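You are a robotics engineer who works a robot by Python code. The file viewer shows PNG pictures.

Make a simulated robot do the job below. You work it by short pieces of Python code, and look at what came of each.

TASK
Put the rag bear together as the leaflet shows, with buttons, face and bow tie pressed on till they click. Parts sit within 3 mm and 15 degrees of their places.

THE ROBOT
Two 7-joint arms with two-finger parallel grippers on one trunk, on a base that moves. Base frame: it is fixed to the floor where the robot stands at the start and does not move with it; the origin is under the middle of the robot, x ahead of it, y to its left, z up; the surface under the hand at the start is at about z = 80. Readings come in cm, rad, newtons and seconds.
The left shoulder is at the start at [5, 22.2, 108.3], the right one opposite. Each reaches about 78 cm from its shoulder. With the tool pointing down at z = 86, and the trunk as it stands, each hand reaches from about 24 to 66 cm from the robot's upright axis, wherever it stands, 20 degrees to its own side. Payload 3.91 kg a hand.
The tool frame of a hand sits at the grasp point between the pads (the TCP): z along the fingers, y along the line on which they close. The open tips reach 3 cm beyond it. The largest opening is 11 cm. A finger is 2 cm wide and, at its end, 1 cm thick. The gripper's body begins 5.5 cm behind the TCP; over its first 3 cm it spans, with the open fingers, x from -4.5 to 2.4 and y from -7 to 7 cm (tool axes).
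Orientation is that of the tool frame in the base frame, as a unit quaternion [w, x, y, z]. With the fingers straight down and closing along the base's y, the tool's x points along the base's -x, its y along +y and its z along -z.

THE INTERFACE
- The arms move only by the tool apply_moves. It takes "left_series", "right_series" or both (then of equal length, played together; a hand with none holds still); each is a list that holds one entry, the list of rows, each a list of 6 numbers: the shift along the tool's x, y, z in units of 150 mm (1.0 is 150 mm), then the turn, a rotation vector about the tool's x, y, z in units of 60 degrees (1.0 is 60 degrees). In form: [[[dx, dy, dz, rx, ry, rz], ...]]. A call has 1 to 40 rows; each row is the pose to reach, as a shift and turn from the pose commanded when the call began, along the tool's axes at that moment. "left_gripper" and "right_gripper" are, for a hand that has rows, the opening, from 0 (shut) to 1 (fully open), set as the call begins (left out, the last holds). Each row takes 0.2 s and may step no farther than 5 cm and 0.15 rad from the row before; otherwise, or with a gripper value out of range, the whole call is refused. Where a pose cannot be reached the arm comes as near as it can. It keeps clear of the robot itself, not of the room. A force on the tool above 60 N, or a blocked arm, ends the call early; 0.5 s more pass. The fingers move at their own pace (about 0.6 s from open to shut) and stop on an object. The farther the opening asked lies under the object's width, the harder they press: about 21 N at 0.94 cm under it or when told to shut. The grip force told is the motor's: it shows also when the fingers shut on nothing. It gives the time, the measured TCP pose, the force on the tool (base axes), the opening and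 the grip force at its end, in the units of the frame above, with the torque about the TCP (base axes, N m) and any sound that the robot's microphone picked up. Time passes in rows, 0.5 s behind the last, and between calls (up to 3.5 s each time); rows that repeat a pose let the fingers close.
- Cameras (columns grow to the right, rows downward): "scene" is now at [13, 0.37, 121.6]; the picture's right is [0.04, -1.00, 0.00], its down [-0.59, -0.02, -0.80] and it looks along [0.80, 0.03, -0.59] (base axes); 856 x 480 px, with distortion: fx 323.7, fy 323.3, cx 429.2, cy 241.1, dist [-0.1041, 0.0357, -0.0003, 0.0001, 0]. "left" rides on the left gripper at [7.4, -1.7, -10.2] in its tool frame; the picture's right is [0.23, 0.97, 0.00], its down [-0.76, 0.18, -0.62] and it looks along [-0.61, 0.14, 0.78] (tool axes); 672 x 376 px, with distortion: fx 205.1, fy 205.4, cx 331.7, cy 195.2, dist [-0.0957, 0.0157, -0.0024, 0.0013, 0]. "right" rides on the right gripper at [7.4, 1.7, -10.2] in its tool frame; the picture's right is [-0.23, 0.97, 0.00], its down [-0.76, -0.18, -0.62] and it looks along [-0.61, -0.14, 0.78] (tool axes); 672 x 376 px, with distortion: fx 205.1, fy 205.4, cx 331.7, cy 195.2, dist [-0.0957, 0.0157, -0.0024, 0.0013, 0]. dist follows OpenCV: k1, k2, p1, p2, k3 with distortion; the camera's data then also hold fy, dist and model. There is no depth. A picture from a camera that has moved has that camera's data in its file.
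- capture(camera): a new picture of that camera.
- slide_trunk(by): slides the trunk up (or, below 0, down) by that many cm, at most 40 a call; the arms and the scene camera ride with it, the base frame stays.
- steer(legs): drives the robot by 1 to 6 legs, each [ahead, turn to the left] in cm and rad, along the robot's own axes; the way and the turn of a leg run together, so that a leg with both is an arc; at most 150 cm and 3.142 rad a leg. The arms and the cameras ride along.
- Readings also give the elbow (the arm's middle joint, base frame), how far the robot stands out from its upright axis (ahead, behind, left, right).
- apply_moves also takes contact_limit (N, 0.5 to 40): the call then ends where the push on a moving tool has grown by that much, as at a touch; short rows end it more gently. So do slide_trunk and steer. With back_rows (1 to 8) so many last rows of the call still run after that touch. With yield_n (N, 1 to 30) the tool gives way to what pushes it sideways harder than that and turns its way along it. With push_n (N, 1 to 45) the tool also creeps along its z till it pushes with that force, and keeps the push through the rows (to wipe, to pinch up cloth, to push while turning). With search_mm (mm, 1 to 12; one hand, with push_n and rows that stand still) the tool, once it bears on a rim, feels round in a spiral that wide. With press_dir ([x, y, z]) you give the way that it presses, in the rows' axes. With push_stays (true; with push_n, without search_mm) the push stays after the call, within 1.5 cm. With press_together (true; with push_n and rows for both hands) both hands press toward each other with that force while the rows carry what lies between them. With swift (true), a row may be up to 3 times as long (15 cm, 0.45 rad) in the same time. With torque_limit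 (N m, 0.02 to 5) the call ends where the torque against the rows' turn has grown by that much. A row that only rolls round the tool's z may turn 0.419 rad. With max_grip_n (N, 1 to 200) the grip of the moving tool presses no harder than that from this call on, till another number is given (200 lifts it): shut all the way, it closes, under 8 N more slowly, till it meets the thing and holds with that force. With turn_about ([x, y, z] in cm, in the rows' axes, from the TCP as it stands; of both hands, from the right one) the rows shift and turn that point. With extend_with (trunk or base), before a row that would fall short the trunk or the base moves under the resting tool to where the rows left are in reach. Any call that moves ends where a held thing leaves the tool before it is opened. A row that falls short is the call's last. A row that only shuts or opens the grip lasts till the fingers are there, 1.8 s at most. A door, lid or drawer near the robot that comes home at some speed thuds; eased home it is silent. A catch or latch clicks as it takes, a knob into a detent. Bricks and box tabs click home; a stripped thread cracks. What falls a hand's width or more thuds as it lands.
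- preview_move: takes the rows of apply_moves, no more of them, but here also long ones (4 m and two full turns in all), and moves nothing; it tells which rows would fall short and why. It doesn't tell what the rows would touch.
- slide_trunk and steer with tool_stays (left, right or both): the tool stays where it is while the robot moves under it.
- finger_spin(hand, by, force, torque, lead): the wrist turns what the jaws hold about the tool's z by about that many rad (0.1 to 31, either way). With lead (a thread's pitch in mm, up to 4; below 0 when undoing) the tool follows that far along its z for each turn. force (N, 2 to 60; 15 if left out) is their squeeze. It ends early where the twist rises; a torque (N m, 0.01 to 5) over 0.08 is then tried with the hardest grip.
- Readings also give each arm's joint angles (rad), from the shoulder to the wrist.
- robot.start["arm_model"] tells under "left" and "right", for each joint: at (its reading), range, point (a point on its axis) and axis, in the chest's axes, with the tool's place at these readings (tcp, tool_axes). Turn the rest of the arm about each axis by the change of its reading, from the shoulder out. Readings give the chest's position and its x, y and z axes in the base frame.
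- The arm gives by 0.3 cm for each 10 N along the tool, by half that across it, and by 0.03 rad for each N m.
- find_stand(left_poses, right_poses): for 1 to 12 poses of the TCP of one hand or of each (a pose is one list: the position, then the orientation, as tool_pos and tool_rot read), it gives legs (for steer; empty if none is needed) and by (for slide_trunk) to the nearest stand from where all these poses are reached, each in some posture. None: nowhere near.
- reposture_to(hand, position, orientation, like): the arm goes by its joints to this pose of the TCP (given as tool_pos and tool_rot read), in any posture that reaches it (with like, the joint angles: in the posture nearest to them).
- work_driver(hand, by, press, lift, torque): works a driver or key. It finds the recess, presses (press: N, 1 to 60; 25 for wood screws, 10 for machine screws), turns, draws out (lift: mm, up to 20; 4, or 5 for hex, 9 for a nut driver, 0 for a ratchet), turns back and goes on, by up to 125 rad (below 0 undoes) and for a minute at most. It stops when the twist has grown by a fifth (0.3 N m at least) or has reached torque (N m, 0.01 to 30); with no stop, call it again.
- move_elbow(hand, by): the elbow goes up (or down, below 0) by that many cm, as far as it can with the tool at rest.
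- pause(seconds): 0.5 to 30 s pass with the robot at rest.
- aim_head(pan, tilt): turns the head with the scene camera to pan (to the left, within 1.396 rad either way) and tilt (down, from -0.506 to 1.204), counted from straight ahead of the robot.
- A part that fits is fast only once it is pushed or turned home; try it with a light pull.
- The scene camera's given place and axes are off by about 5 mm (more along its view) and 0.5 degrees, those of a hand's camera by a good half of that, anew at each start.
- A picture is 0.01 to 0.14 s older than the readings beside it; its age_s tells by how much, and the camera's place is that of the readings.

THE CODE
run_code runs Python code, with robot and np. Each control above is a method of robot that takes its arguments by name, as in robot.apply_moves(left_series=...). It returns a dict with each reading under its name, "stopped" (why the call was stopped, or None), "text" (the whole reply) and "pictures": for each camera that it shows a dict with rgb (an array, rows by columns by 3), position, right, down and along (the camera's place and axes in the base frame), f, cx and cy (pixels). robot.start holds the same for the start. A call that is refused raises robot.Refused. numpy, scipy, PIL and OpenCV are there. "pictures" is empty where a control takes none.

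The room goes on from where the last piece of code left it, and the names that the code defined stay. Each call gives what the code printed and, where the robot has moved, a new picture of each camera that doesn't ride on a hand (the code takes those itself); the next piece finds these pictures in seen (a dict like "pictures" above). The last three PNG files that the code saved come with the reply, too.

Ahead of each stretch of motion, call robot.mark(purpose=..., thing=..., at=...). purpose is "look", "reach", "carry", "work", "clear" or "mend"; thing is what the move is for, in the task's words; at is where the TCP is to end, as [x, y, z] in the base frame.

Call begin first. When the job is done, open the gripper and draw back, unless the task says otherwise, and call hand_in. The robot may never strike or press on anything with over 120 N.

Request:
begin()

```text
The code runs in /workdir/runs/start0.
time_s: 0.0
left_tool_pos: [35.7, 18.65, 106.87]
left_tool_rot: [0.0, -0.001, 1.0, 0.001]
left_ft_force: [0.3, 0.7, -0.4]
left_moment: [-0.03, 0.0, 0.01]
left_grip_width: 11.0
left_finger_force: 0.0
left_joint angles: [1.78, 0.824, -1.192, 1.972, 1.937, -1.99, 1.257]
left_elbow: [25.87, 42.88, 113.47]
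right_tool_pos: [38.99, -10.34, 110.75]
right_tool_rot: [0.0, 0.0, 1.0, 0.0]
right_ft_force: [-1.3, -0.5, 0.1]
right_moment: [0.02, 0.02, -0.03]
right_grip_width: 11.02
right_finger_force: 0.2
right_joint angles: [1.871, 0.501, -1.223, 1.688, -1.22, 2.011, -1.827]
right_elbow: [30.33, -35.2, 116.86]
trunk travel left (down, up): [-32.5, 15.7]
robot x, y, heading: [0.04, -0.14, 0.005]
stands out: [43.5, 29.3, 49.6, 41.6]
chest position: [0.16, -0.03, 108.26]
chest axes: [[1.0, 0.0, 0.0], [0.0, 1.0, 0.0], [0.0, 0.0, 1.0]]
head pan, tilt: [0.04, 0.635]
at 0 s; pictures: scene
```

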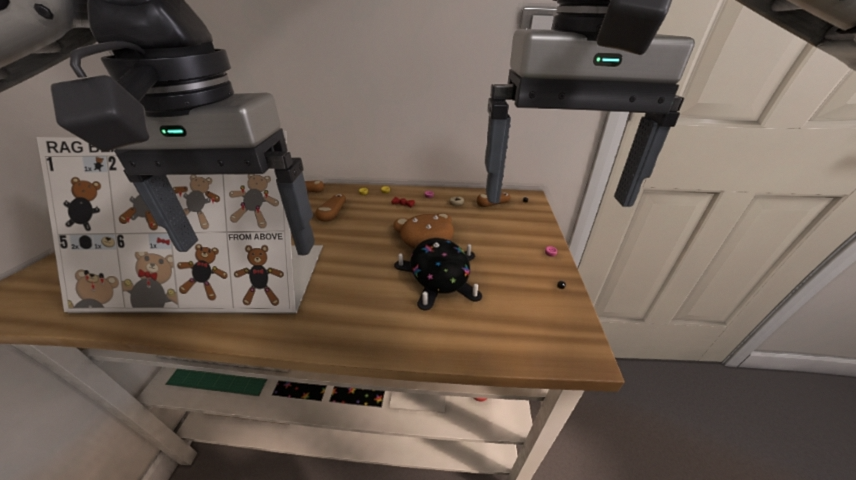

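```python
from PIL import Image
import cv2, json
print(robot.start.keys())
P={}
for c in ['scene','left','right']:
    r=robot.capture(camera=c)
    p=r['pictures'][c]; P[c]=p
    print(c,{k:v for k,v in p.items() if k!='rgb'})
def save(p,name,box=None,s=1):
    im=Image.fromarray(p['rgb'] if isinstance(p,dict) else p)
    if box: im=im.crop(box)
    if s!=1: im=im.resize((int(im.width*s),int(im.height*s)),Image.LANCZOS)
    im.save(name)
save(P['scene'],'a.png',(20,120,340,330),4)
save(P['left'],'l.png',None,2)
save(P['right'],'r.png',None,2)
print(robot.start['arm_model'])
```

```text
dict_keys(['stopped', 'text', 'time_s', 'left_tool_pos', 'left_tool_rot', 'left_ft_force', 'left_moment', 'left_grip_width', 'left_finger_force', 'left_joint angles', 'left_elbow', 'right_tool_pos', 'right_tool_rot', 'right_ft_force', 'right_moment', 'right_grip_width', 'right_finger_force', 'right_joint angles', 'right_elbow', 'trunk travel left (down, up)', 'robot x, y, heading', 'stands out', 'chest position', 'chest axes', 'head pan, tilt', 'pictures', 'arm_model'])
scene {'position': array([ 13.  ,   0.37, 121.6 ]), 'right': array([ 0.0407, -0.9992,  0.    ]), 'down': array([-0.5935, -0.0242, -0.8044]), 'along': array([ 0.8038,  0.0327, -0.594 ]), 'f': 323.7, 'cx': 429.2, 'cy': 241.1, 'fy': 323.3, 'dist': array([-1.041e-01,  3.570e-02, -3.000e-04,  1.000e-04,  0.000e+00]), 'model': 'radial', 'age_s': 0.083}
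left {'position': array([ 28.4 ,  17.13, 117.11]), 'right': array([-2.296e-01,  9.733e-01, -4.000e-04]), 'down': array([0.7615, 0.1798, 0.6228]), 'along': array([ 0.6062,  0.1427, -0.7824]), 'f': 205.1, 'cx': 331.7, 'cy': 195.2, 'fy': 205.4, 'dist': array([-0.0957,  0.0157, -0.0024,  0.0013,  0.    ]), 'model': 'radial', 'age_s': 0.104}
right {'position': array([ 31.64,  -8.73, 120.89]), 'right': array([ 2.285e-01,  9.736e-01, -2.000e-04]), 'down': array([ 0.7622, -0.1788,  0.6222]), 'along': array([ 0.6057, -0.1423, -0.7828]), 'f': 205.1, 'cx': 331.7, 'cy': 195.2, 'fy': 205.4, 'dist': array([-0.0957,  0.0157, -0.0024,  0.0013,  0.    ]), 'model': 'radial', 'age_s': 0.082}
{'left': {'at': [1.78058, 0.82414, -1.19241, 1.9724, 1.93749, -1.99037, 1.25664], 'range': [[-1.15192, 2.96706], [-0.40143, 2.56563], [-2.56563, 2.56563], [0.03491, 2.51327], [-2.86234, 2.86234], [-2.00713, 2.00713], [-3.00197, 3.00197]], 'point': [[5.0, 15.78, 0.0], [5.0, 22.22, 0.0], [10.93, 28.78, 1.26], [25.95, 42.81, 5.21], [30.25, 35.67, 9.63], [35.8, 18.67, 17.62], [35.8, 18.67, 12.12]], 'axis': [[0.0, -1.0, 0.0], [-0.2082, 0.0, 0.9781], [-0.6643, -0.734, -0.1414], [0.4587, -0.2509, -0.8524], [-0.2836, 0.8678, -0.4081], [-0.9506, -0.3105, 0.0004], [0.0002, 0.0008, 1.0]], 'slides': [False, False, False, False, False, False, False], 'tcp': [35.8, 18.66, -1.38], 'tool_axes': [[-1.0, -0.0015, 0.0002], [-0.0015, 1.0, -0.0008], [-0.0002, -0.0008, -1.0]]}, 'right': {'at': [1.87064, 0.50039, -1.2233, 1.68721, -1.21999, 2.00992, -1.82771], 'range': [[-1.15192, 2.96706], [-0.40143, 2.56563], [-2.56563, 2.56563], [0.03491, 2.51327], [-2.86234, 2.86234], [-2.00713, 2.00713], [-3.00197, 3.00197]], 'point': [[5.0, -15.78, 0.0], [5.0, -22.22, 0.0], [12.48, -26.51, 2.31], [30.61, -34.85, 8.63], [34.47, -27.55,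 13.17], [39.0, -10.41, 21.5], [38.99, -10.41, 16.0]], 'axis': [[0.0, -1.0, 0.0], [0.2954, 0.0, -0.9554], [0.8382, -0.4798, 0.2592], [-0.4339, -0.2987, 0.85], [0.2308, 0.8751, 0.4254], [-0.967, 0.2549, 0.0004], [-0.0003, 0.0003, -1.0]], 'slides': [False, False, False, False, False, False, False], 'tcp': [38.99, -10.41, 2.5], 'tool_axes': [[-1.0, 0.0009, 0.0003], [0.0009, 1.0, 0.0003], [-0.0003, 0.0003, -1.0]]}}
at 0 s; pictures: a.png, l.png, r.png
```

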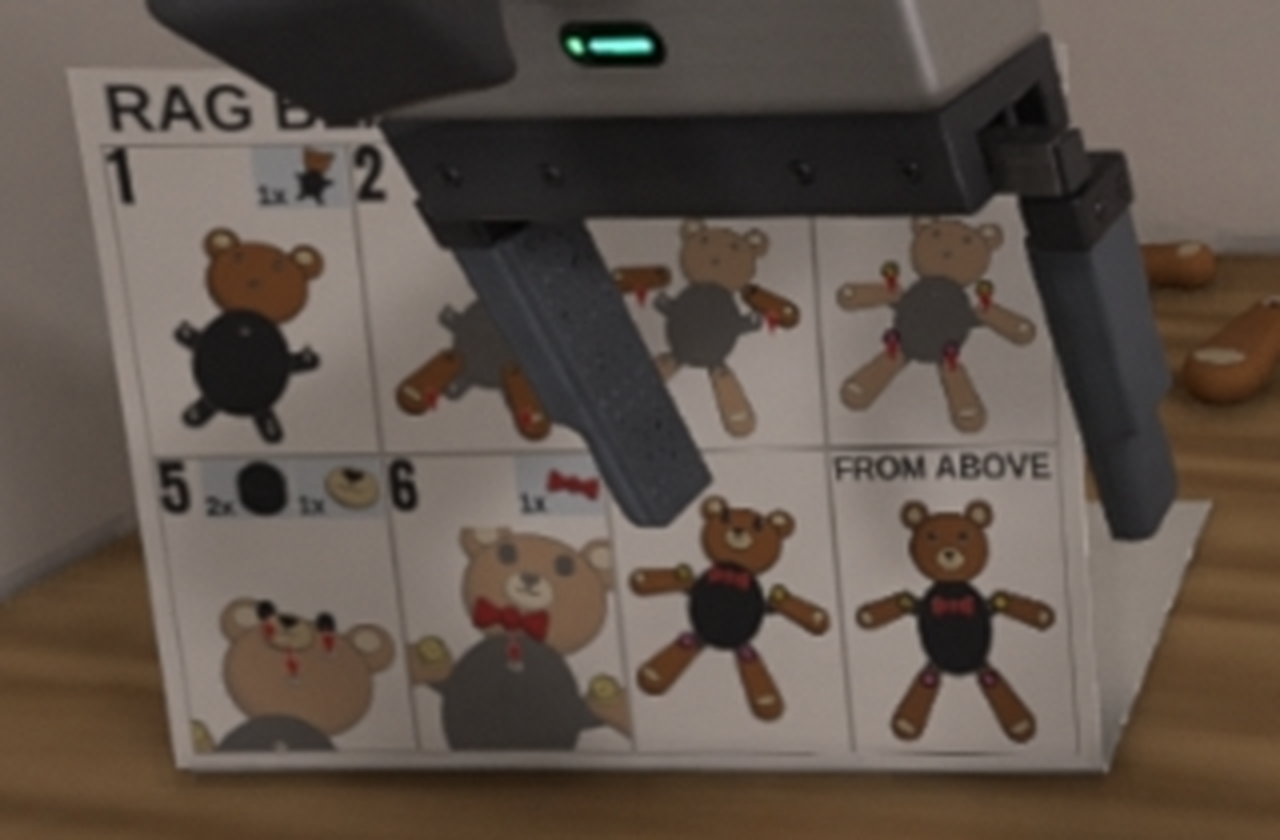

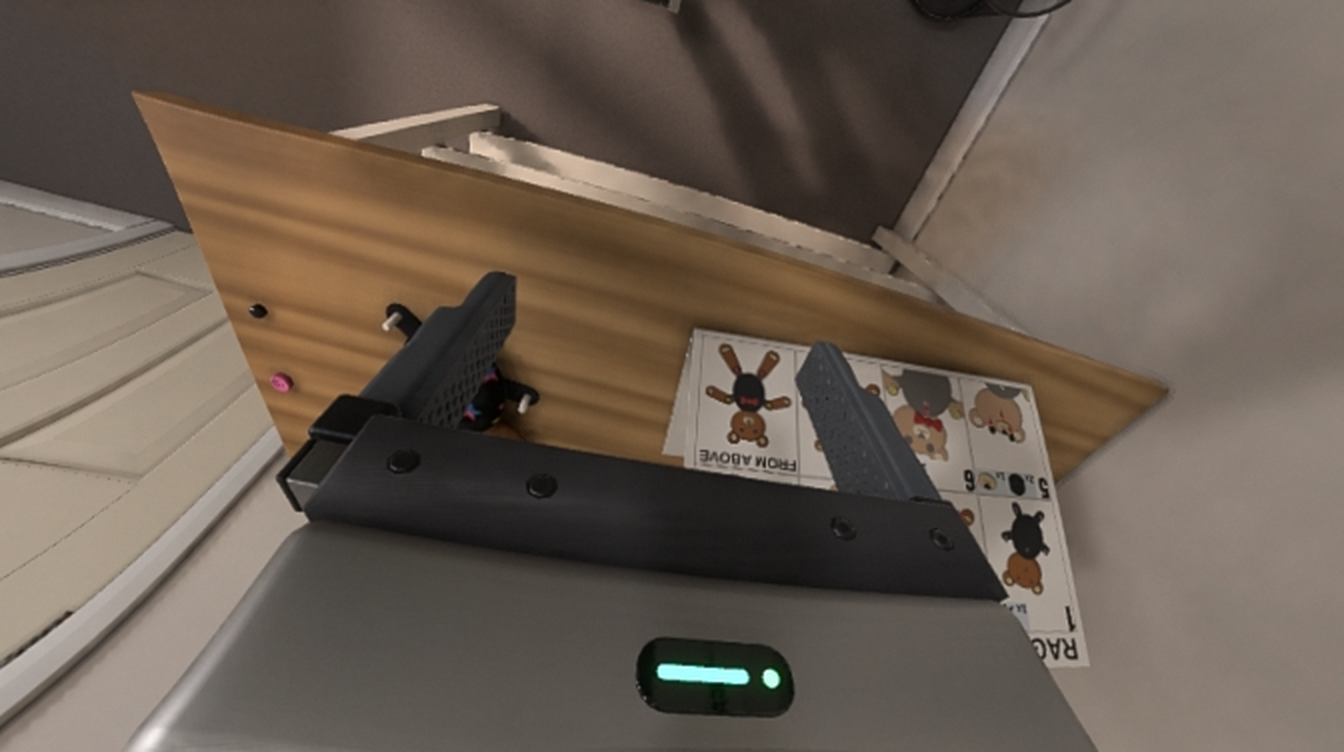

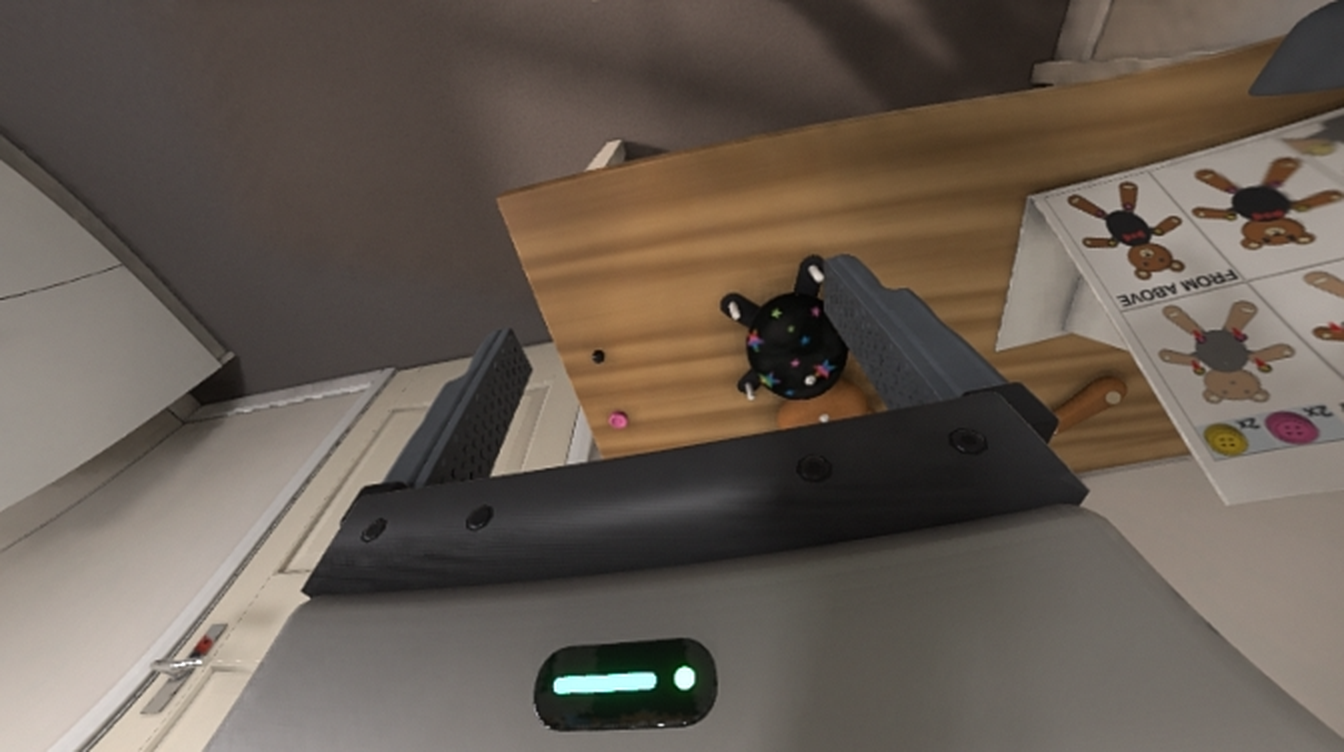

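```python
from scipy.spatial.transform import Rotation as Rot
def Kd(p): return np.array([[p['f'],0,p['cx']],[0,p.get('fy',p['f']),p['cy']],[0,0,1.]]), np.array(p['dist'],float)
def ray(p,u,v):
    K,d=Kd(p)
    x,y=cv2.undistortPointsIter(np.array([[[u,v]]],float),K,d,None,None,(3,100,1e-10))[0,0]
    r=x*np.array(p['right'])+y*np.array(p['down'])+np.array(p['along'])
    return r/np.linalg.norm(r)
def onz(p,u,v,z):
    r=ray(p,u,v); o=np.array(p['position']); return o+r*(z-o[2])/r[2]
def proj(p,X):
    X=np.atleast_2d(np.array(X,float))-np.array(p['position'])
    Xc=np.stack([X@np.array(p['right']),X@np.array(p['down']),X@np.array(p['along'])],1)
    K,d=Kd(p)
    return cv2.projectPoints(Xc,np.zeros(3),np.zeros(3),K,d)[0][:,0]
def tri(obs):
    A=np.zeros((3,3));b=np.zeros(3)
    for p,u,v in obs:
        r=ray(p,u,v);M=np.eye(3)-np.outer(r,r);A+=M;b+=M@np.array(p['position'])
    X=np.linalg.solve(A,b)
    return X,[np.round(proj(p,X)[0]-[u,v],1).tolist() for p,u,v in obs]
from PIL import ImageDraw
def zoom(p,name,box,s,step=10,gam=1.0,marks=None):
    a=p['rgb']
    if gam!=1: a=(255*(a/255.)**gam).astype(np.uint8)
    im=Image.fromarray(a).crop(box); im=im.resize((int(im.width*s),int(im.height*s)),Image.BICUBIC)
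    d=ImageDraw.Draw(im)
    for u in range((box[0]//step+1)*step,box[2],step):
        x=(u-box[0]+.5)*s; d.line([x,0,x,8],fill=(0,255,255)); d.text((x-8,9),str(u),fill=(0,255,255))
    for v in range((box[1]//step+1)*step,box[3],step):
        y=(v-box[1]+.5)*s; d.line([0,y,8,y],fill=(0,255,255)); d.text((10,y-5),str(v),fill=(0,255,255))
    if marks is not None:
        for u,v in marks:
            x=(u-box[0]+.5)*s;y=(v-box[1]+.5)*s
            d.line([x-5,y,x+5,y],fill=(0,255,0));d.line([x,y-5,x,y+5],fill=(0,255,0))
    if name: im.save(name)
    return im
zoom(P['scene'],'a.png',(290,170,590,320),5,gam=0.8)
zoom(P['right'],'r.png',(500,60,672,260),6,gam=0.8)
zoom(P['left'],'l.png',(330,150,560,340),6,gam=0.8)
S0=P['scene']
for n,(u,v) in dict(cornerNR=(623,382),cornerFR=(543,191),eye1=(561,285),pink1=(551,251),eye2=(526,200),limbR=(493,200),nose=(457,201),pink2=(428,194),bow=(403,202),y1=(385,189),y2=(363,191),limb2=(330,208),limb3=(315,186),leafNR=(297,313),leafFR=(322,246),leafNL=(65,312),lgL=(425,304),lgR=(475,296),arL=(401,266),arR=(469,256)).items():
    print(n,np.round(onz(S0,u,v,80.5),1))
```

```text
cornerNR [ 36.8 -25.6  80.5]
cornerFR [ 93.1 -27.8  80.5]
eye1 [ 56.  -22.1  80.5]
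pink1 [ 66.2 -22.8  80.5]
eye2 [ 87.7 -21.9  80.5]
limbR [ 87.3 -13.2  80.5]
nose [86.3 -3.8 80.5]
pink2 [89.8  3.8 80.5]
bow [85.2 10.  80.5]
y1 [92.2 15.8 80.5]
y2 [90.9 21.6 80.5]
limb2 [81.6 28.1 80.5]
limb3 [93.6 36.1 80.5]
leafNR [47.5 23.9 80.5]
leafFR [65.9 25.2 80.5]
leafNL [45.1 65.5 80.5]
lgL [50.6  2.6 80.5]
lgR [52.8 -6.  80.5]
arL [60.3  7.8 80.5]
arR [63.9 -5.6 80.5]
at 0 s; pictures: a.png, r.png, l.png
```

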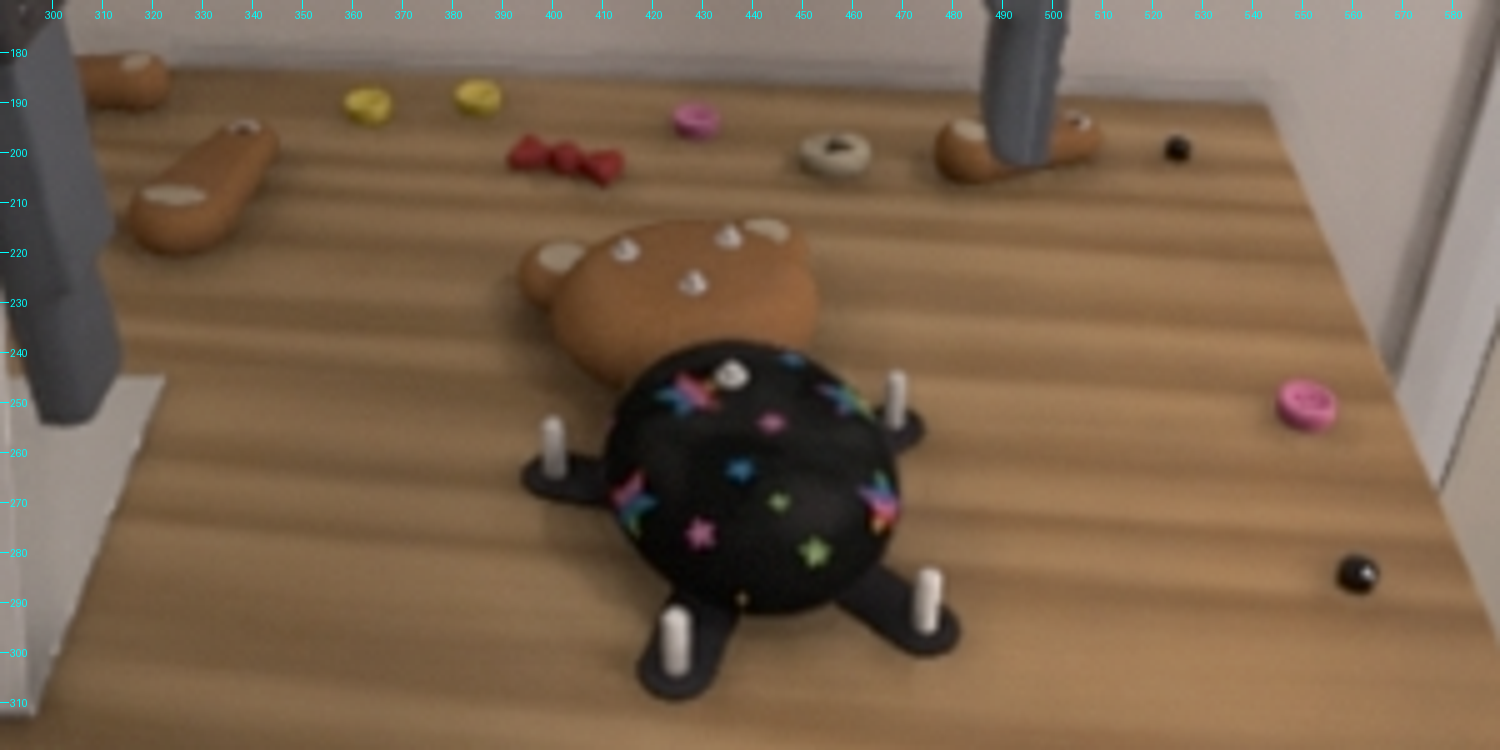

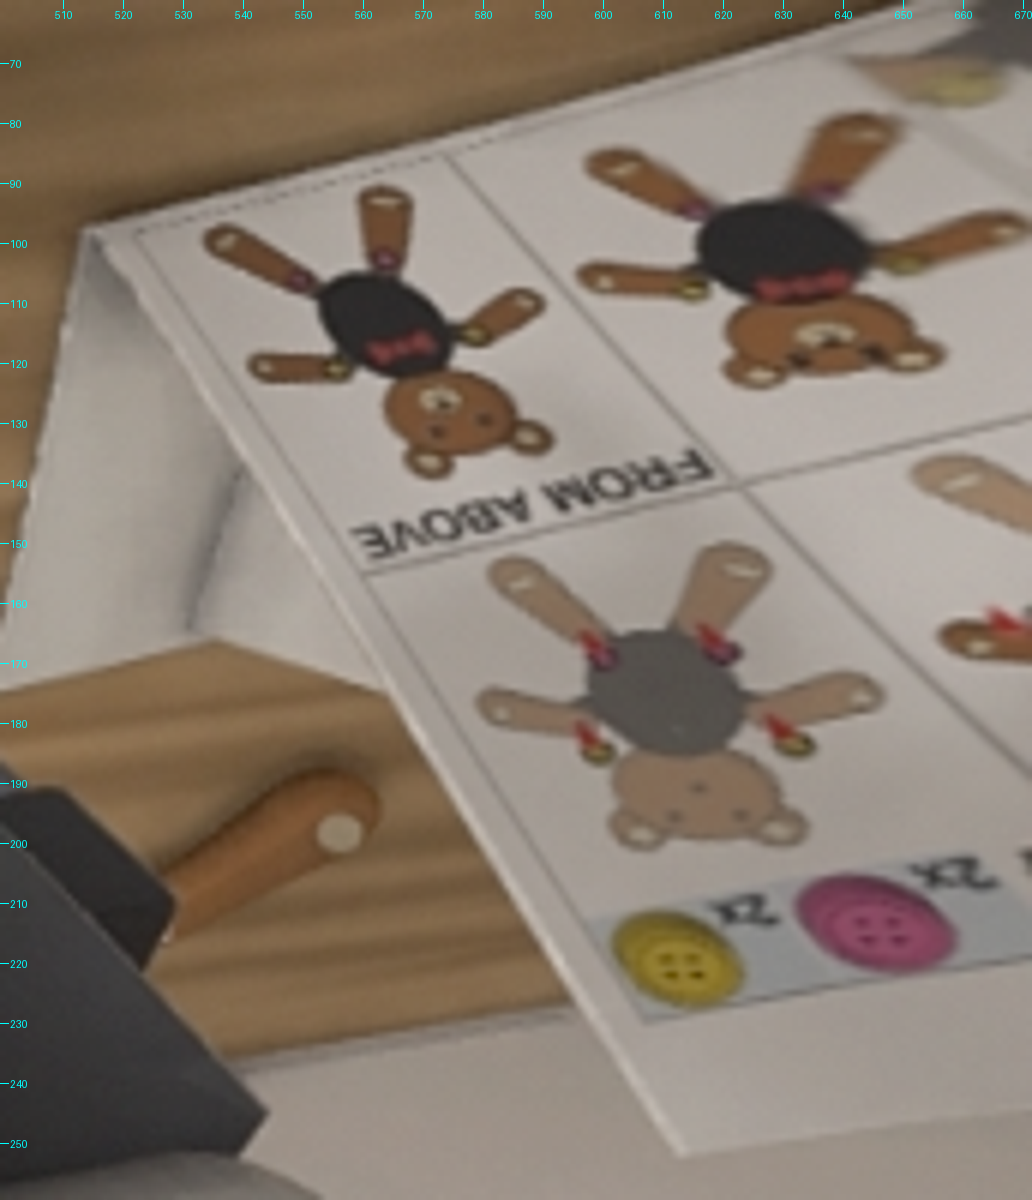

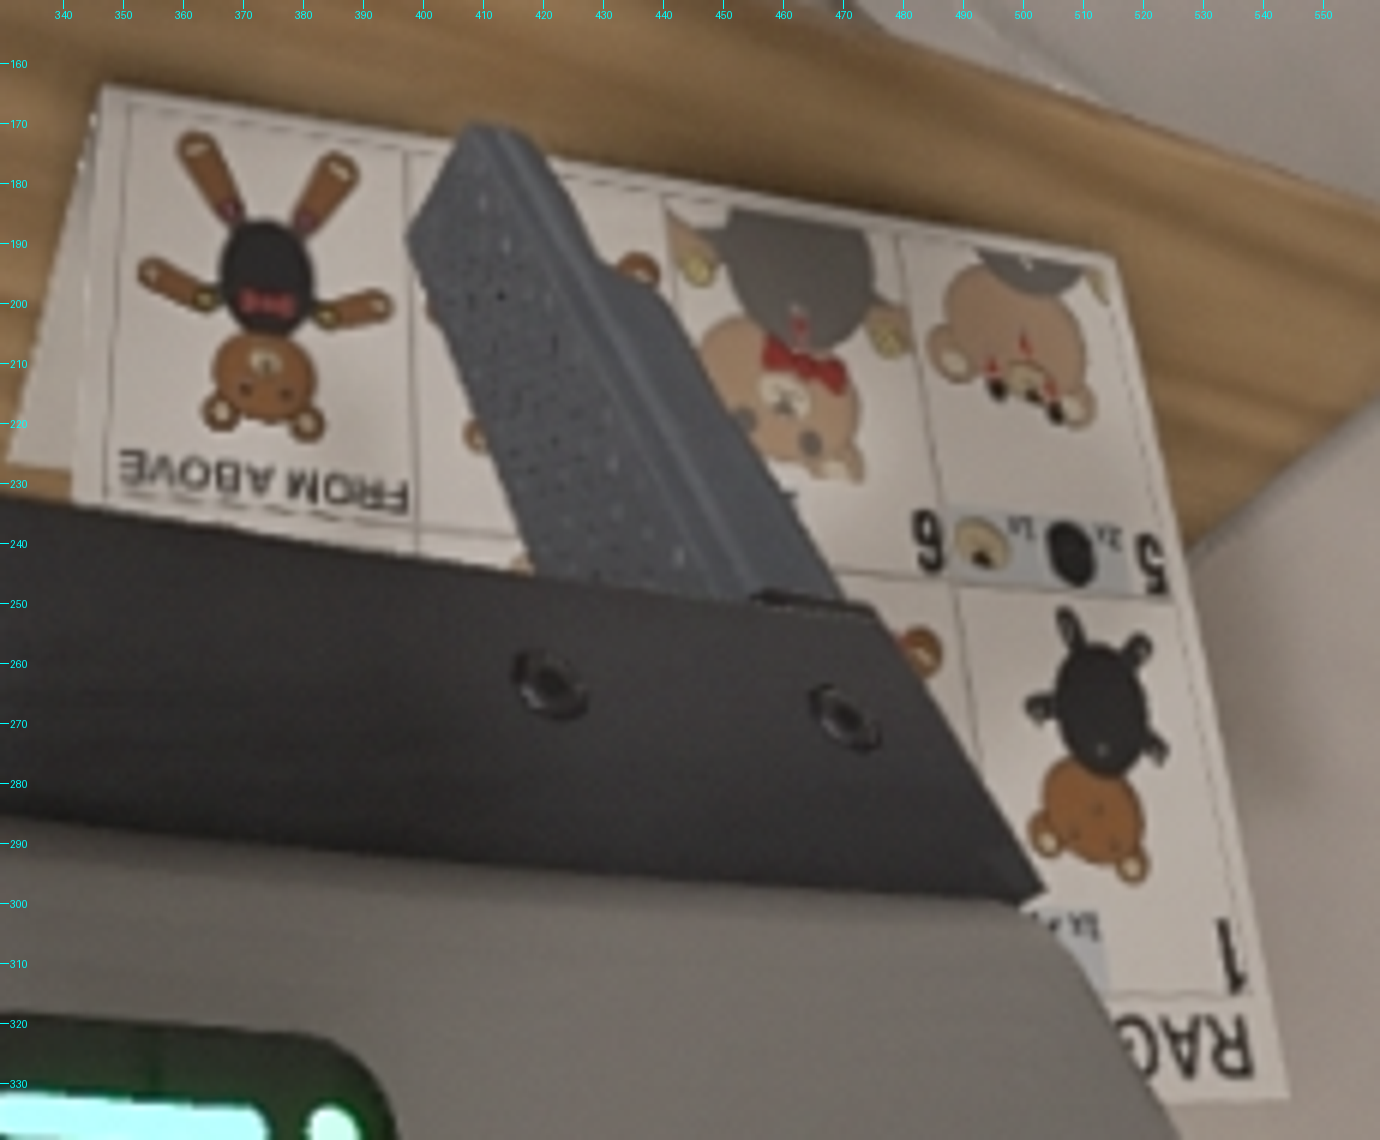

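```python
R0=P['right'];L0=P['left']
print('corner',tri([(S0,623,382),(R0,249,99),(L0,66,46)]))
print('eye',tri([(S0,561,284.5),(R0,299,178),(L0,128.5,155.5)]))
print('pink',tri([(S0,551,250.5),(R0,309,210),(L0,141,191)]))
print('leafNR',tri([(S0,297,313),(R0,514,98),(L0,347,164)]))
print('leafTR',tri([(S0,286,130),(R0,613,252)]))
print('leafTL',tri([(S0,37,137),(L0,544,333)]))
zoom(R0,'r.png',(280,110,460,230),8,gam=0.7)
zoom(L0,'l.png',(110,130,290,240),8,gam=0.7)
```

```text
corner (array([ 37.39646349, -26.45146768,  79.07683497]), [[0.4, 1.2], [1.4, 1.5], [-2.2, -1.6]])
eye (array([ 56.97809474, -22.64714271,  79.5295188 ]), [[0.3, 0.8], [0.8, 1.0], [-0.5, -0.6]])
pink (array([ 67.71255781, -23.53683112,  79.25133369]), [[0.1, 0.7], [0.4, 0.5], [-0.4, -0.1]])
leafNR (array([48.3226706 , 24.87428779, 79.5097494 ]), [[-2.4, -0.2], [-0.6, 1.9], [-1.0, -1.8]])
leafTR (array([ 62.05369686,  24.88265374, 106.42816035]), [[-0.1, -0.3], [-0.4, -0.3]])
leafTL (array([ 58.81031805,  64.59347182, 106.87288634]), [[-0.8, -2.5], [-0.7, -2.3]])
at 0 s; pictures: r.png, l.png
```

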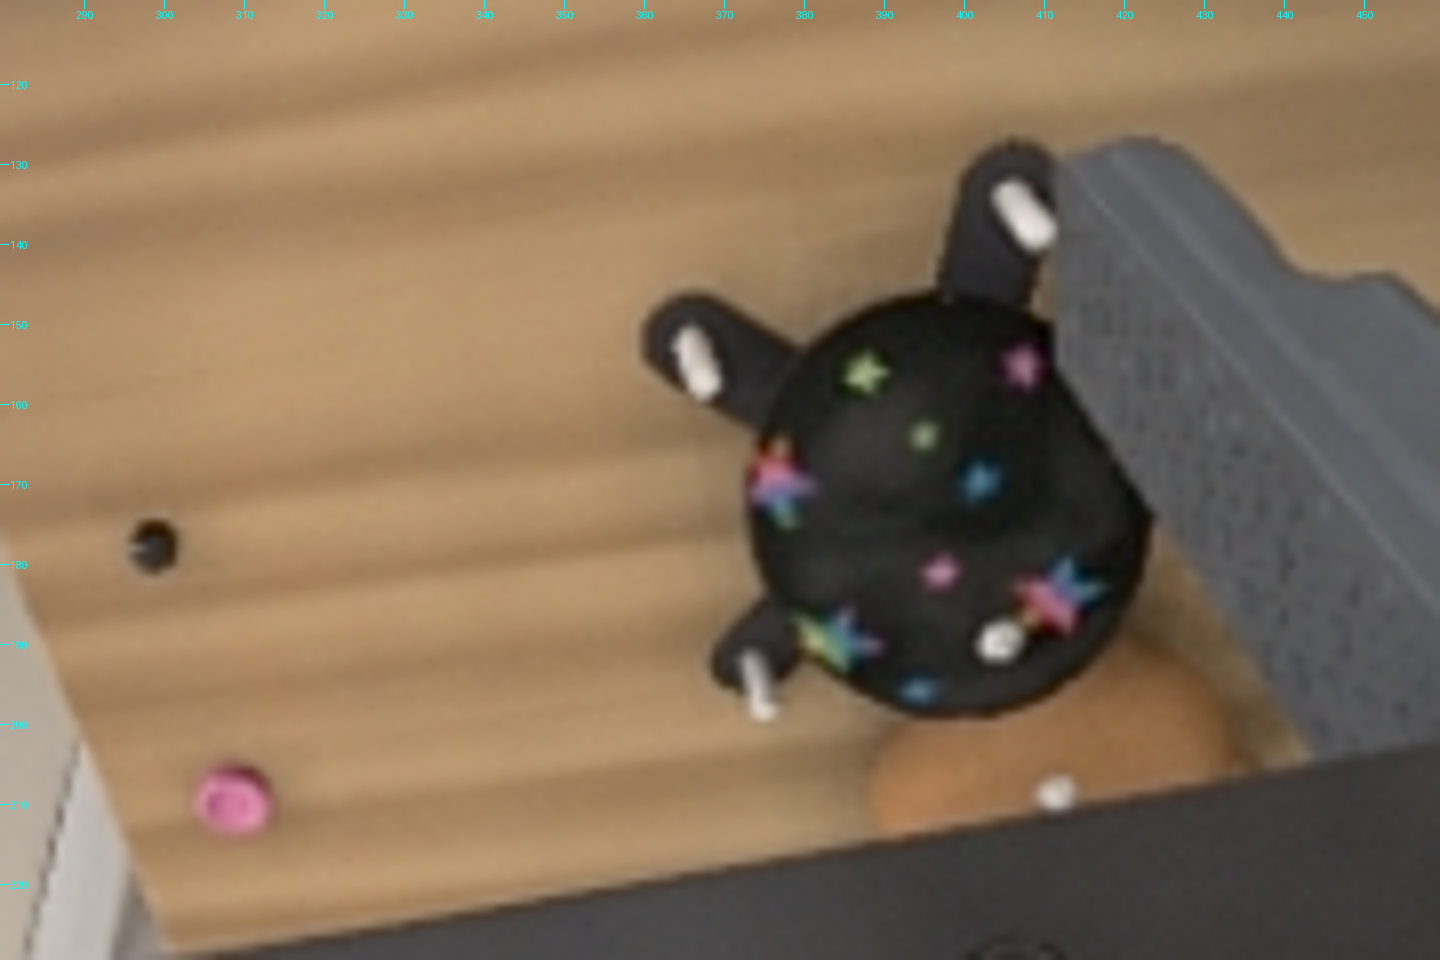

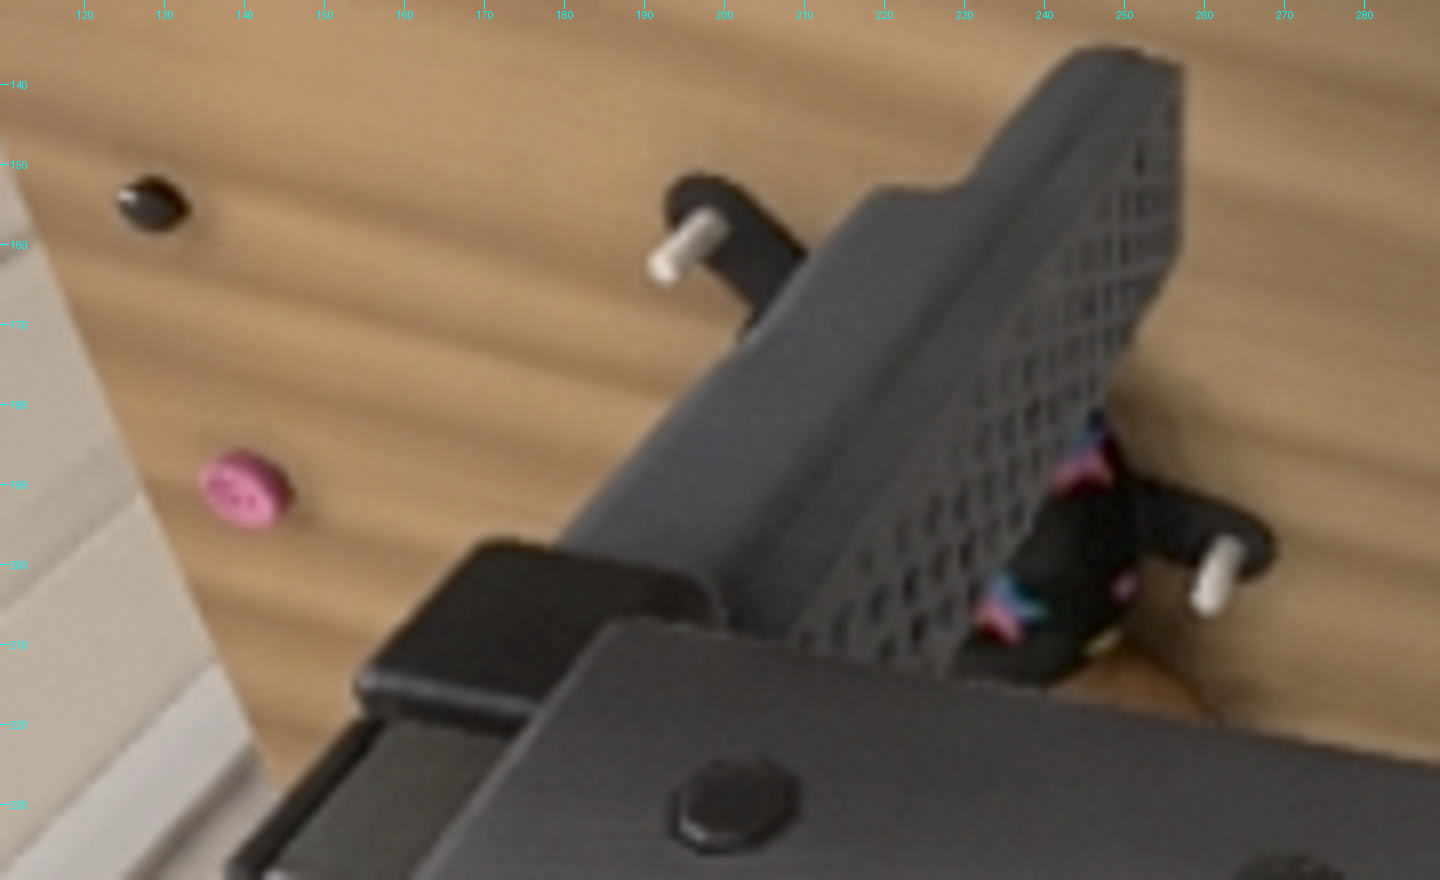

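```python
ZT=79.2
pts={}
for n,(u,v,h) in dict(cornerNR=(623,382,0),cornerFR=(543,191,0),eye1=(561,284.5,.5),pink1=(551,250.5,.5),eye2=(525,199,.5),limbRpaw=(483,196,2.5),limbRhole=(505,193.6,2),nose=(456.5,200,.7),pink2=(428.5,193.5,.5),bow=(402.5,201.5,.5),y1=(385,189,.5),y2=(363,190.5,.5),limb2paw=(324,208.5,3),limb2hole=(338,195,2),limb3=(316.5,182,2.5),lgL=(424.6,303.5,0.3),lgR=(475,295.5,0.3),arL=(400.5,264.5,0.3),arR=(468.5,255,0.3)).items():
    pts[n]=onz(S0,u,v,ZT+h);print(n,np.round(pts[n],1))
for z in (0,10,20,30): print(z,onz(L0,338,4,z))
qd=[0,0,1,0]
for nm,lp,rp in [('far right',None,[[90,-13,83]+qd]),('far left',[[90,30,83]+qd],None),('far left r',None,[[90,30,83]+qd]),('mid',None,[[92,10,83]+qd,[52,0,85]+qd]),('mid L',[[92,10,83]+qd,[52,0,85]+qd],None)]:
    try:
        kw={}
        if lp: kw['left_poses']=lp
        if rp: kw['right_poses']=rp
        r=robot.find_stand(**kw); print(nm,r['text'] if isinstance(r,dict) and 'text' in r else r)
    except Exception as e: print(nm,e)
```

```text
cornerNR [ 37.5 -26.4  79.2]
cornerFR [ 95.7 -28.7  79.2]
eye1 [ 57.  -22.5  79.7]
pink1 [ 67.4 -23.3  79.7]
eye2 [ 89.7 -22.2  79.7]
limbRpaw [ 87.1 -10.5  81.7]
limbRhole [ 89.7 -16.6  81.2]
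nose [87.9 -3.8 79.9]
pink2 [91.6  3.8 79.7]
bow [86.9 10.4 79.7]
y1 [93.8 16.1 79.7]
y2 [92.7 22.1 79.7]
limb2paw [78.5 28.4 82.2]
limb2hole [87.2 27.5 81.2]
limb3 [93.7 35.4 81.7]
lgL [51.6  2.7 79.5]
lgR [53.9 -6.2 79.5]
arL [61.9  8.1 79.5]
arR [65.4 -5.6 79.5]
0 [14.58896104 16.55192245  0.        ]
10 [15.76828295 16.60128438 10.        ]
20 [16.94760487 16.65064631 20.        ]
30 [18.12692679 16.70000824 30.        ]
far right legs: [[15.0, 0.0], [0.0, 1.047]]
by: 0.0
far left legs: [[0.0, 0.983], [27.04, 0.0], [0.0, -2.03]]
by: 0.0
far left r legs: [[0.0, 1.107], [33.54, 0.0], [0.0, -0.059]]
by: 0.0
mid legs: [[0.0, 0.983], [27.04, 0.0], [0.0, 0.065]]
by: -10.0
mid L legs: [[0.0, -0.785], [84.85, 0.0], [0.0, 0.785]]
by: 0.0
at 0 s; pictures: scene
```

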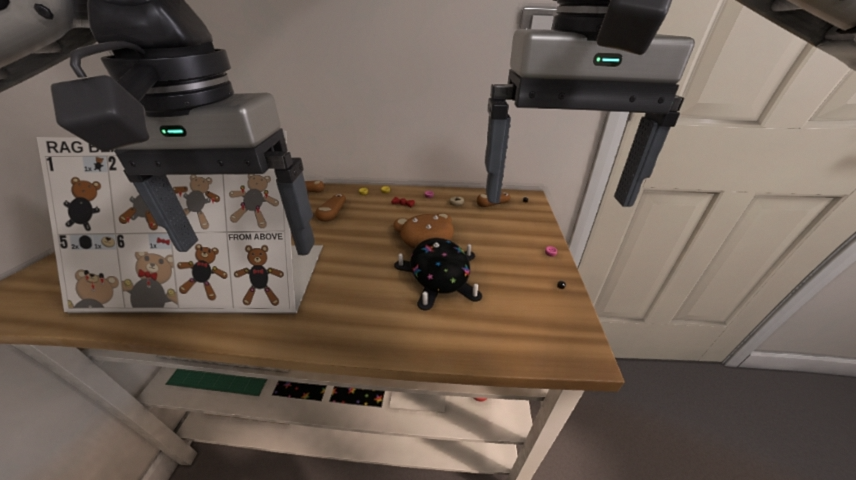

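```python
for u,v in [(623,382),(400,371),(200,357),(0,342)]: print('front',onz(S0,u,v,ZT).round(1))
for u,v in [(543,191),(430,186),(330,183.5)]: print('back',onz(S0,u,v,ZT).round(1))
print('left corner',onz(L0,584,194,ZT).round(1), onz(S0,52,252,ZT).round(1))
for x in (66,70,74,78,82,86,90):
    r=robot.find_stand(left_poses=[[x,22,88]+qd],right_poses=[[x,-22,88]+qd]); print(x,r['text'].replace('\n',' ') if r else r)
save(S0,'a.png',(100,330,700,480),2.5)
save(L0,'l.png',(140,0,560,180),3.5)
save(R0,'r.png',(230,0,672,130),3.3)
```

```text
front [ 37.5 -26.4  79.2]
front [38.6  5.6 79.2]
front [38.8 36.8 79.2]
front [40.  71.  79.2]
back [ 95.7 -28.7  79.2]
back [97.1  3.6 79.2]
back [97.8 33.2 79.2]
left corner [42.1 90.  79.2] [62.7 88.2 79.2]
66 legs: [[15.0, 0.0]] by: 0.0
70 legs: [[15.0, 0.0]] by: 0.0
74 legs: [[15.0, 0.0]] by: 0.0
78 legs: None by: None
82 legs: None by: None
86 legs: None by: None
90 legs: None by: None
at 0 s; pictures: scene, a.png, l.png, r.png
```

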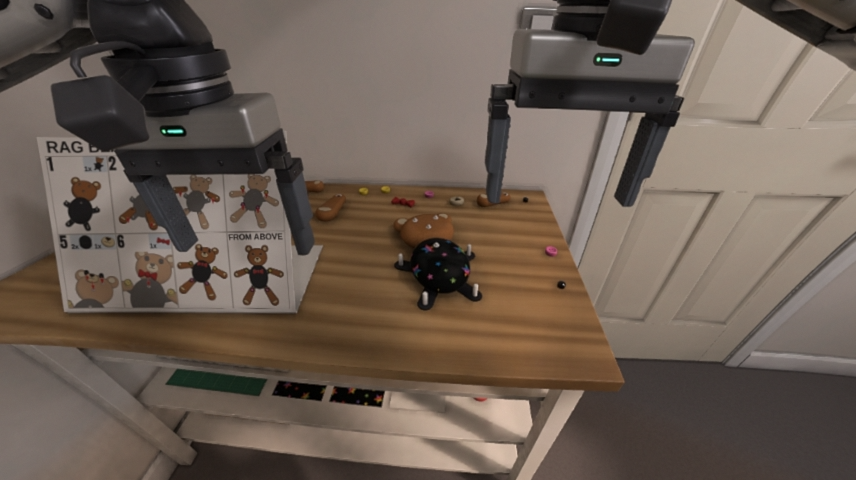

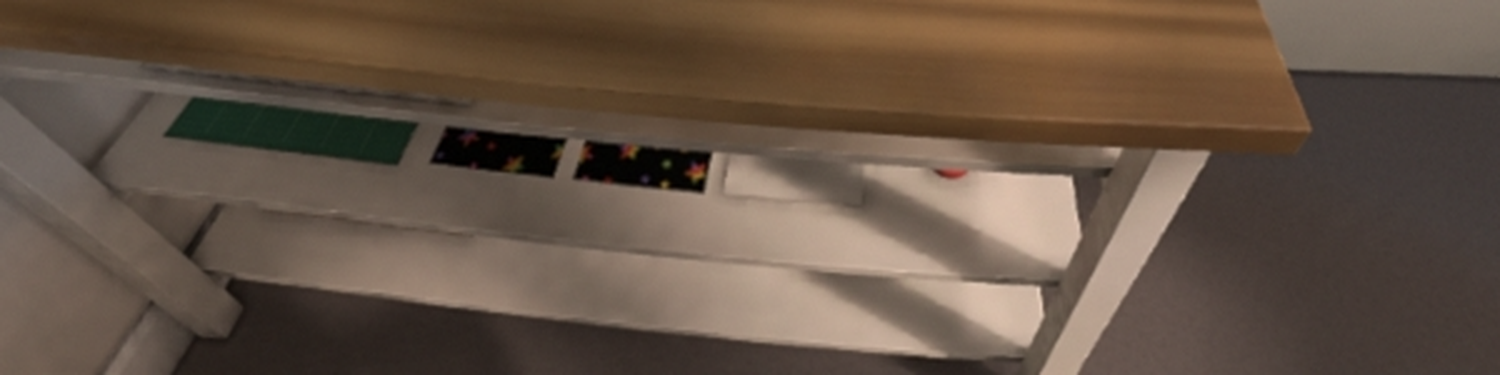

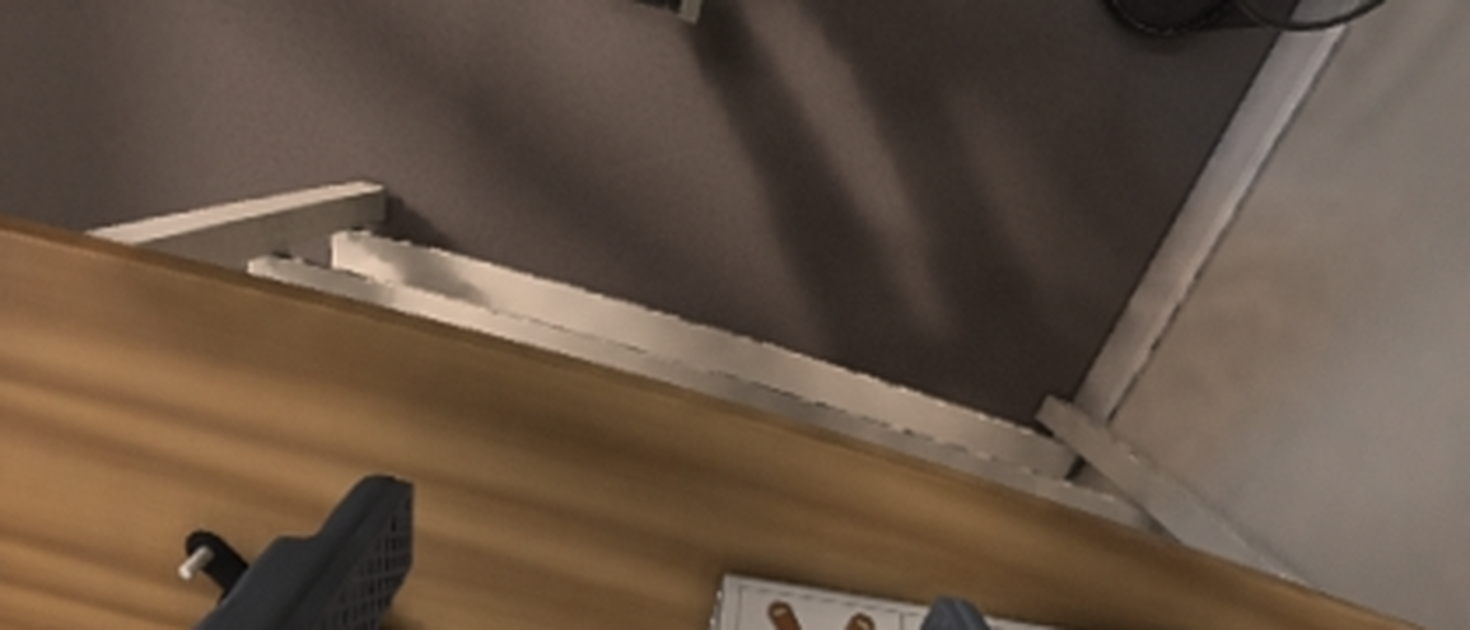

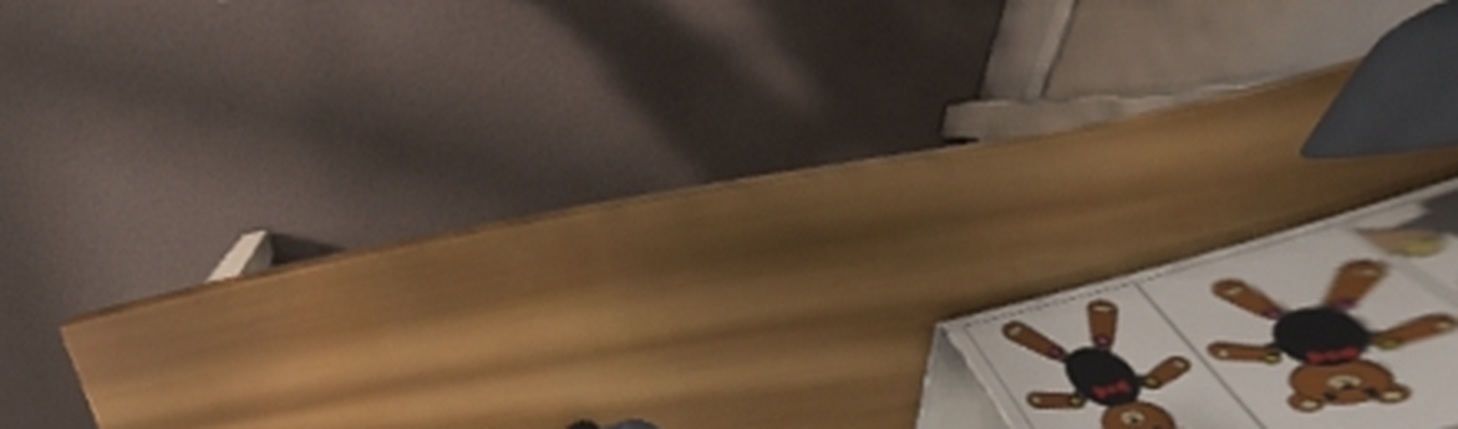

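```python
print('leg',tri([(L0,247,52),(R0,310,70)]))
print('low shelf',tri([(L0,235,67),(S0,510,473)]))
print('up shelf',tri([(L0,211,74),(S0,527,443)]))
print('leg floor',onz(L0,245,52,0),onz(L0,250,63,0))
AM=robot.start['arm_model']
def fk(h,q):
    m=AM[h];R=np.eye(3);t=np.zeros(3);ps=[];ax=[]
    for i in range(7):
        a=np.array(m['axis'][i],float);a/=np.linalg.norm(a);p=np.array(m['point'][i])
        ps.append(R@p+t);ax.append(R@a)
        Ri=Rot.from_rotvec(a*(q[i]-m['at'][i])).as_matrix()
        t=R@(p-Ri@p)+t;R=R@Ri
    return R@np.array(m['tcp'])+t,R@np.array(m['tool_axes']).T,np.array(ps),np.array(ax)
def Rz(a): return Rot.from_euler('z',a,degrees=True).as_matrix()
RD=np.diag([-1.,1,-1])
def ik(h,pos,Rt,q0,it=80):
    rg=np.array(AM[h]['range']);q=np.array(q0,float)
    for k in range(it):
        p,R,ps,ax=fk(h,q)
        e=np.r_[pos-p,20*Rot.from_matrix(Rt@R.T).as_rotvec()]
        if np.linalg.norm(e)<0.02: break
        J=np.vstack([np.cross(ax,p-ps).T,20*ax.T])
        dq=J.T@np.linalg.solve(J@J.T+1.0*np.eye(6),e)
        dq*=min(1,0.3/np.abs(dq).max())
        q=np.clip(q+dq,rg[:,0]+.02,rg[:,1]-.02)
    return q,np.linalg.norm(e)
for h in ('left','right'):
    p,R,ps,ax=fk(h,AM[h]['at']);print(ps)
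    print(np.linalg.norm(ps[3]-ps[1]),np.linalg.norm(ps[5]-ps[3]))
    q=np.array(AM[h]['at']);q[3]=0.035;p,R,ps,ax=fk(h,q);print('max',np.linalg.norm(ps[5]-ps[1]))
    q=np.array(AM[h]['at']);q[3]=2.51;p,R,ps,ax=fk(h,q);print('min',np.linalg.norm(ps[5]-ps[1]))
    p,R,ps,ax=fk(h,np.zeros(7));print(p.round(1),R.round(2),ax.round(2))
```

```text
leg (array([ 42.19151226, -23.0577149 ,  -2.13753516]), [[0.0, -0.1], [0.0, 0.0]])
low shelf (array([ 46.65425269, -22.55307444,  13.35310708]), [[1.3, -1.6], [1.5, -3.0]])
up shelf (array([ 46.8294316 , -23.2447172 ,  34.88592548]), [[1.3, -1.6], [1.3, -2.8]])
leg floor [ 42.1559381  -23.31962952   0.        ] [ 46.57791978 -20.71202762   0.        ]
[[ 5.   15.78  0.  ]
 [ 5.   22.22  0.  ]
 [10.93 28.78  1.26]
 [25.95 42.81  5.21]
 [30.25 35.67  9.63]
 [35.8  18.67 17.62]
 [35.8  18.67 12.12]]
29.832778952018533 28.875079220670546
max 58.632877421160885
min 22.00356280986484
[  5.   22.2 -77.6] [[-1.  0. -0.]
 [ 0.  1.  0.]
 [ 0.  0. -1.]] [[ 0. -1.  0.]
 [ 1.  0. -0.]
 [ 0. -0.  1.]
 [ 0. -1. -0.]
 [ 0. -0.  1.]
 [-0. -1. -0.]
 [ 0. -0.  1.]]
[[  5.   -15.78   0.  ]
 [  5.   -22.22   0.  ]
 [ 12.48 -26.51   2.31]
 [ 30.61 -34.85   8.63]
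 [ 34.47 -27.55  13.17]
 [ 39.   -10.41  21.5 ]
 [ 38.99 -10.41  16.  ]]
29.830620174579007 28.867673962409928
max 58.62280436546378
min 22.009729952532684
[  5.  -22.2 -77.6] [[-1.  0.  0.]
 [ 0.  1. -0.]
 [-0. -0. -1.]] [[ 0. -1.  0.]
 [-1.  0. -0.]
 [ 0. -0. -1.]
 [ 0. -1.  0.]
 [ 0. -0. -1.]
 [-0. -1.  0.]
 [ 0. -0. -1.]]
at 0 s; pictures: none, as the robot has not moved
```

```python
robot.mark(purpose='reach',thing='leg',at=[54,-10.3,110.7])
r=robot.steer(legs=[[15,0]]);print(r['text'])
def cap(c): return robot.capture(camera=c)['pictures'][c]
S1=cap('scene');L1=cap('left');R1=cap('right')
save(S1,'a.png',(0,120,440,400),3.2)
save(L1,'l.png',None,2);save(R1,'r.png',None,2)
```

```text
time_s: 1.6
left_tool_pos: [50.55, 18.61, 106.93]
left_tool_rot: [0.0, 0.0, 1.0, 0.001]
left_ft_force: [0.0, -0.4, -0.6]
left_moment: [-0.01, 0.01, 0.02]
left_grip_width: 11.0
left_finger_force: 0.1
left_joint angles: [1.78, 0.824, -1.192, 1.972, 1.937, -1.99, 1.257]
left_elbow: [40.42, 42.85, 113.88]
right_tool_pos: [53.65, -10.45, 110.72]
right_tool_rot: [0.0, 0.001, 1.0, 0.0]
right_ft_force: [0.4, -1.0, -0.7]
right_moment: [0.01, -0.01, -0.02]
right_grip_width: 11.02
right_finger_force: 0.0
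right_joint angles: [1.871, 0.501, -1.223, 1.688, -1.22, 2.011, -1.827]
right_elbow: [45.38, -35.11, 117.06]
trunk travel left (down, up): [-32.5, 15.7]
robot x, y, heading: [14.45, -0.46, -0.005]
stands out: [43.5, 29.3, 49.6, 41.6]
chest position: [14.71, 0.05, 108.34]
chest axes: [[1.0, -0.0017, -0.0003], [0.0017, 1.0, 0.0], [0.0003, 0.0, 1.0]]
head pan, tilt: [0.04, 0.635]
at 2 s; pictures: scene, a.png, l.png, r.png
```

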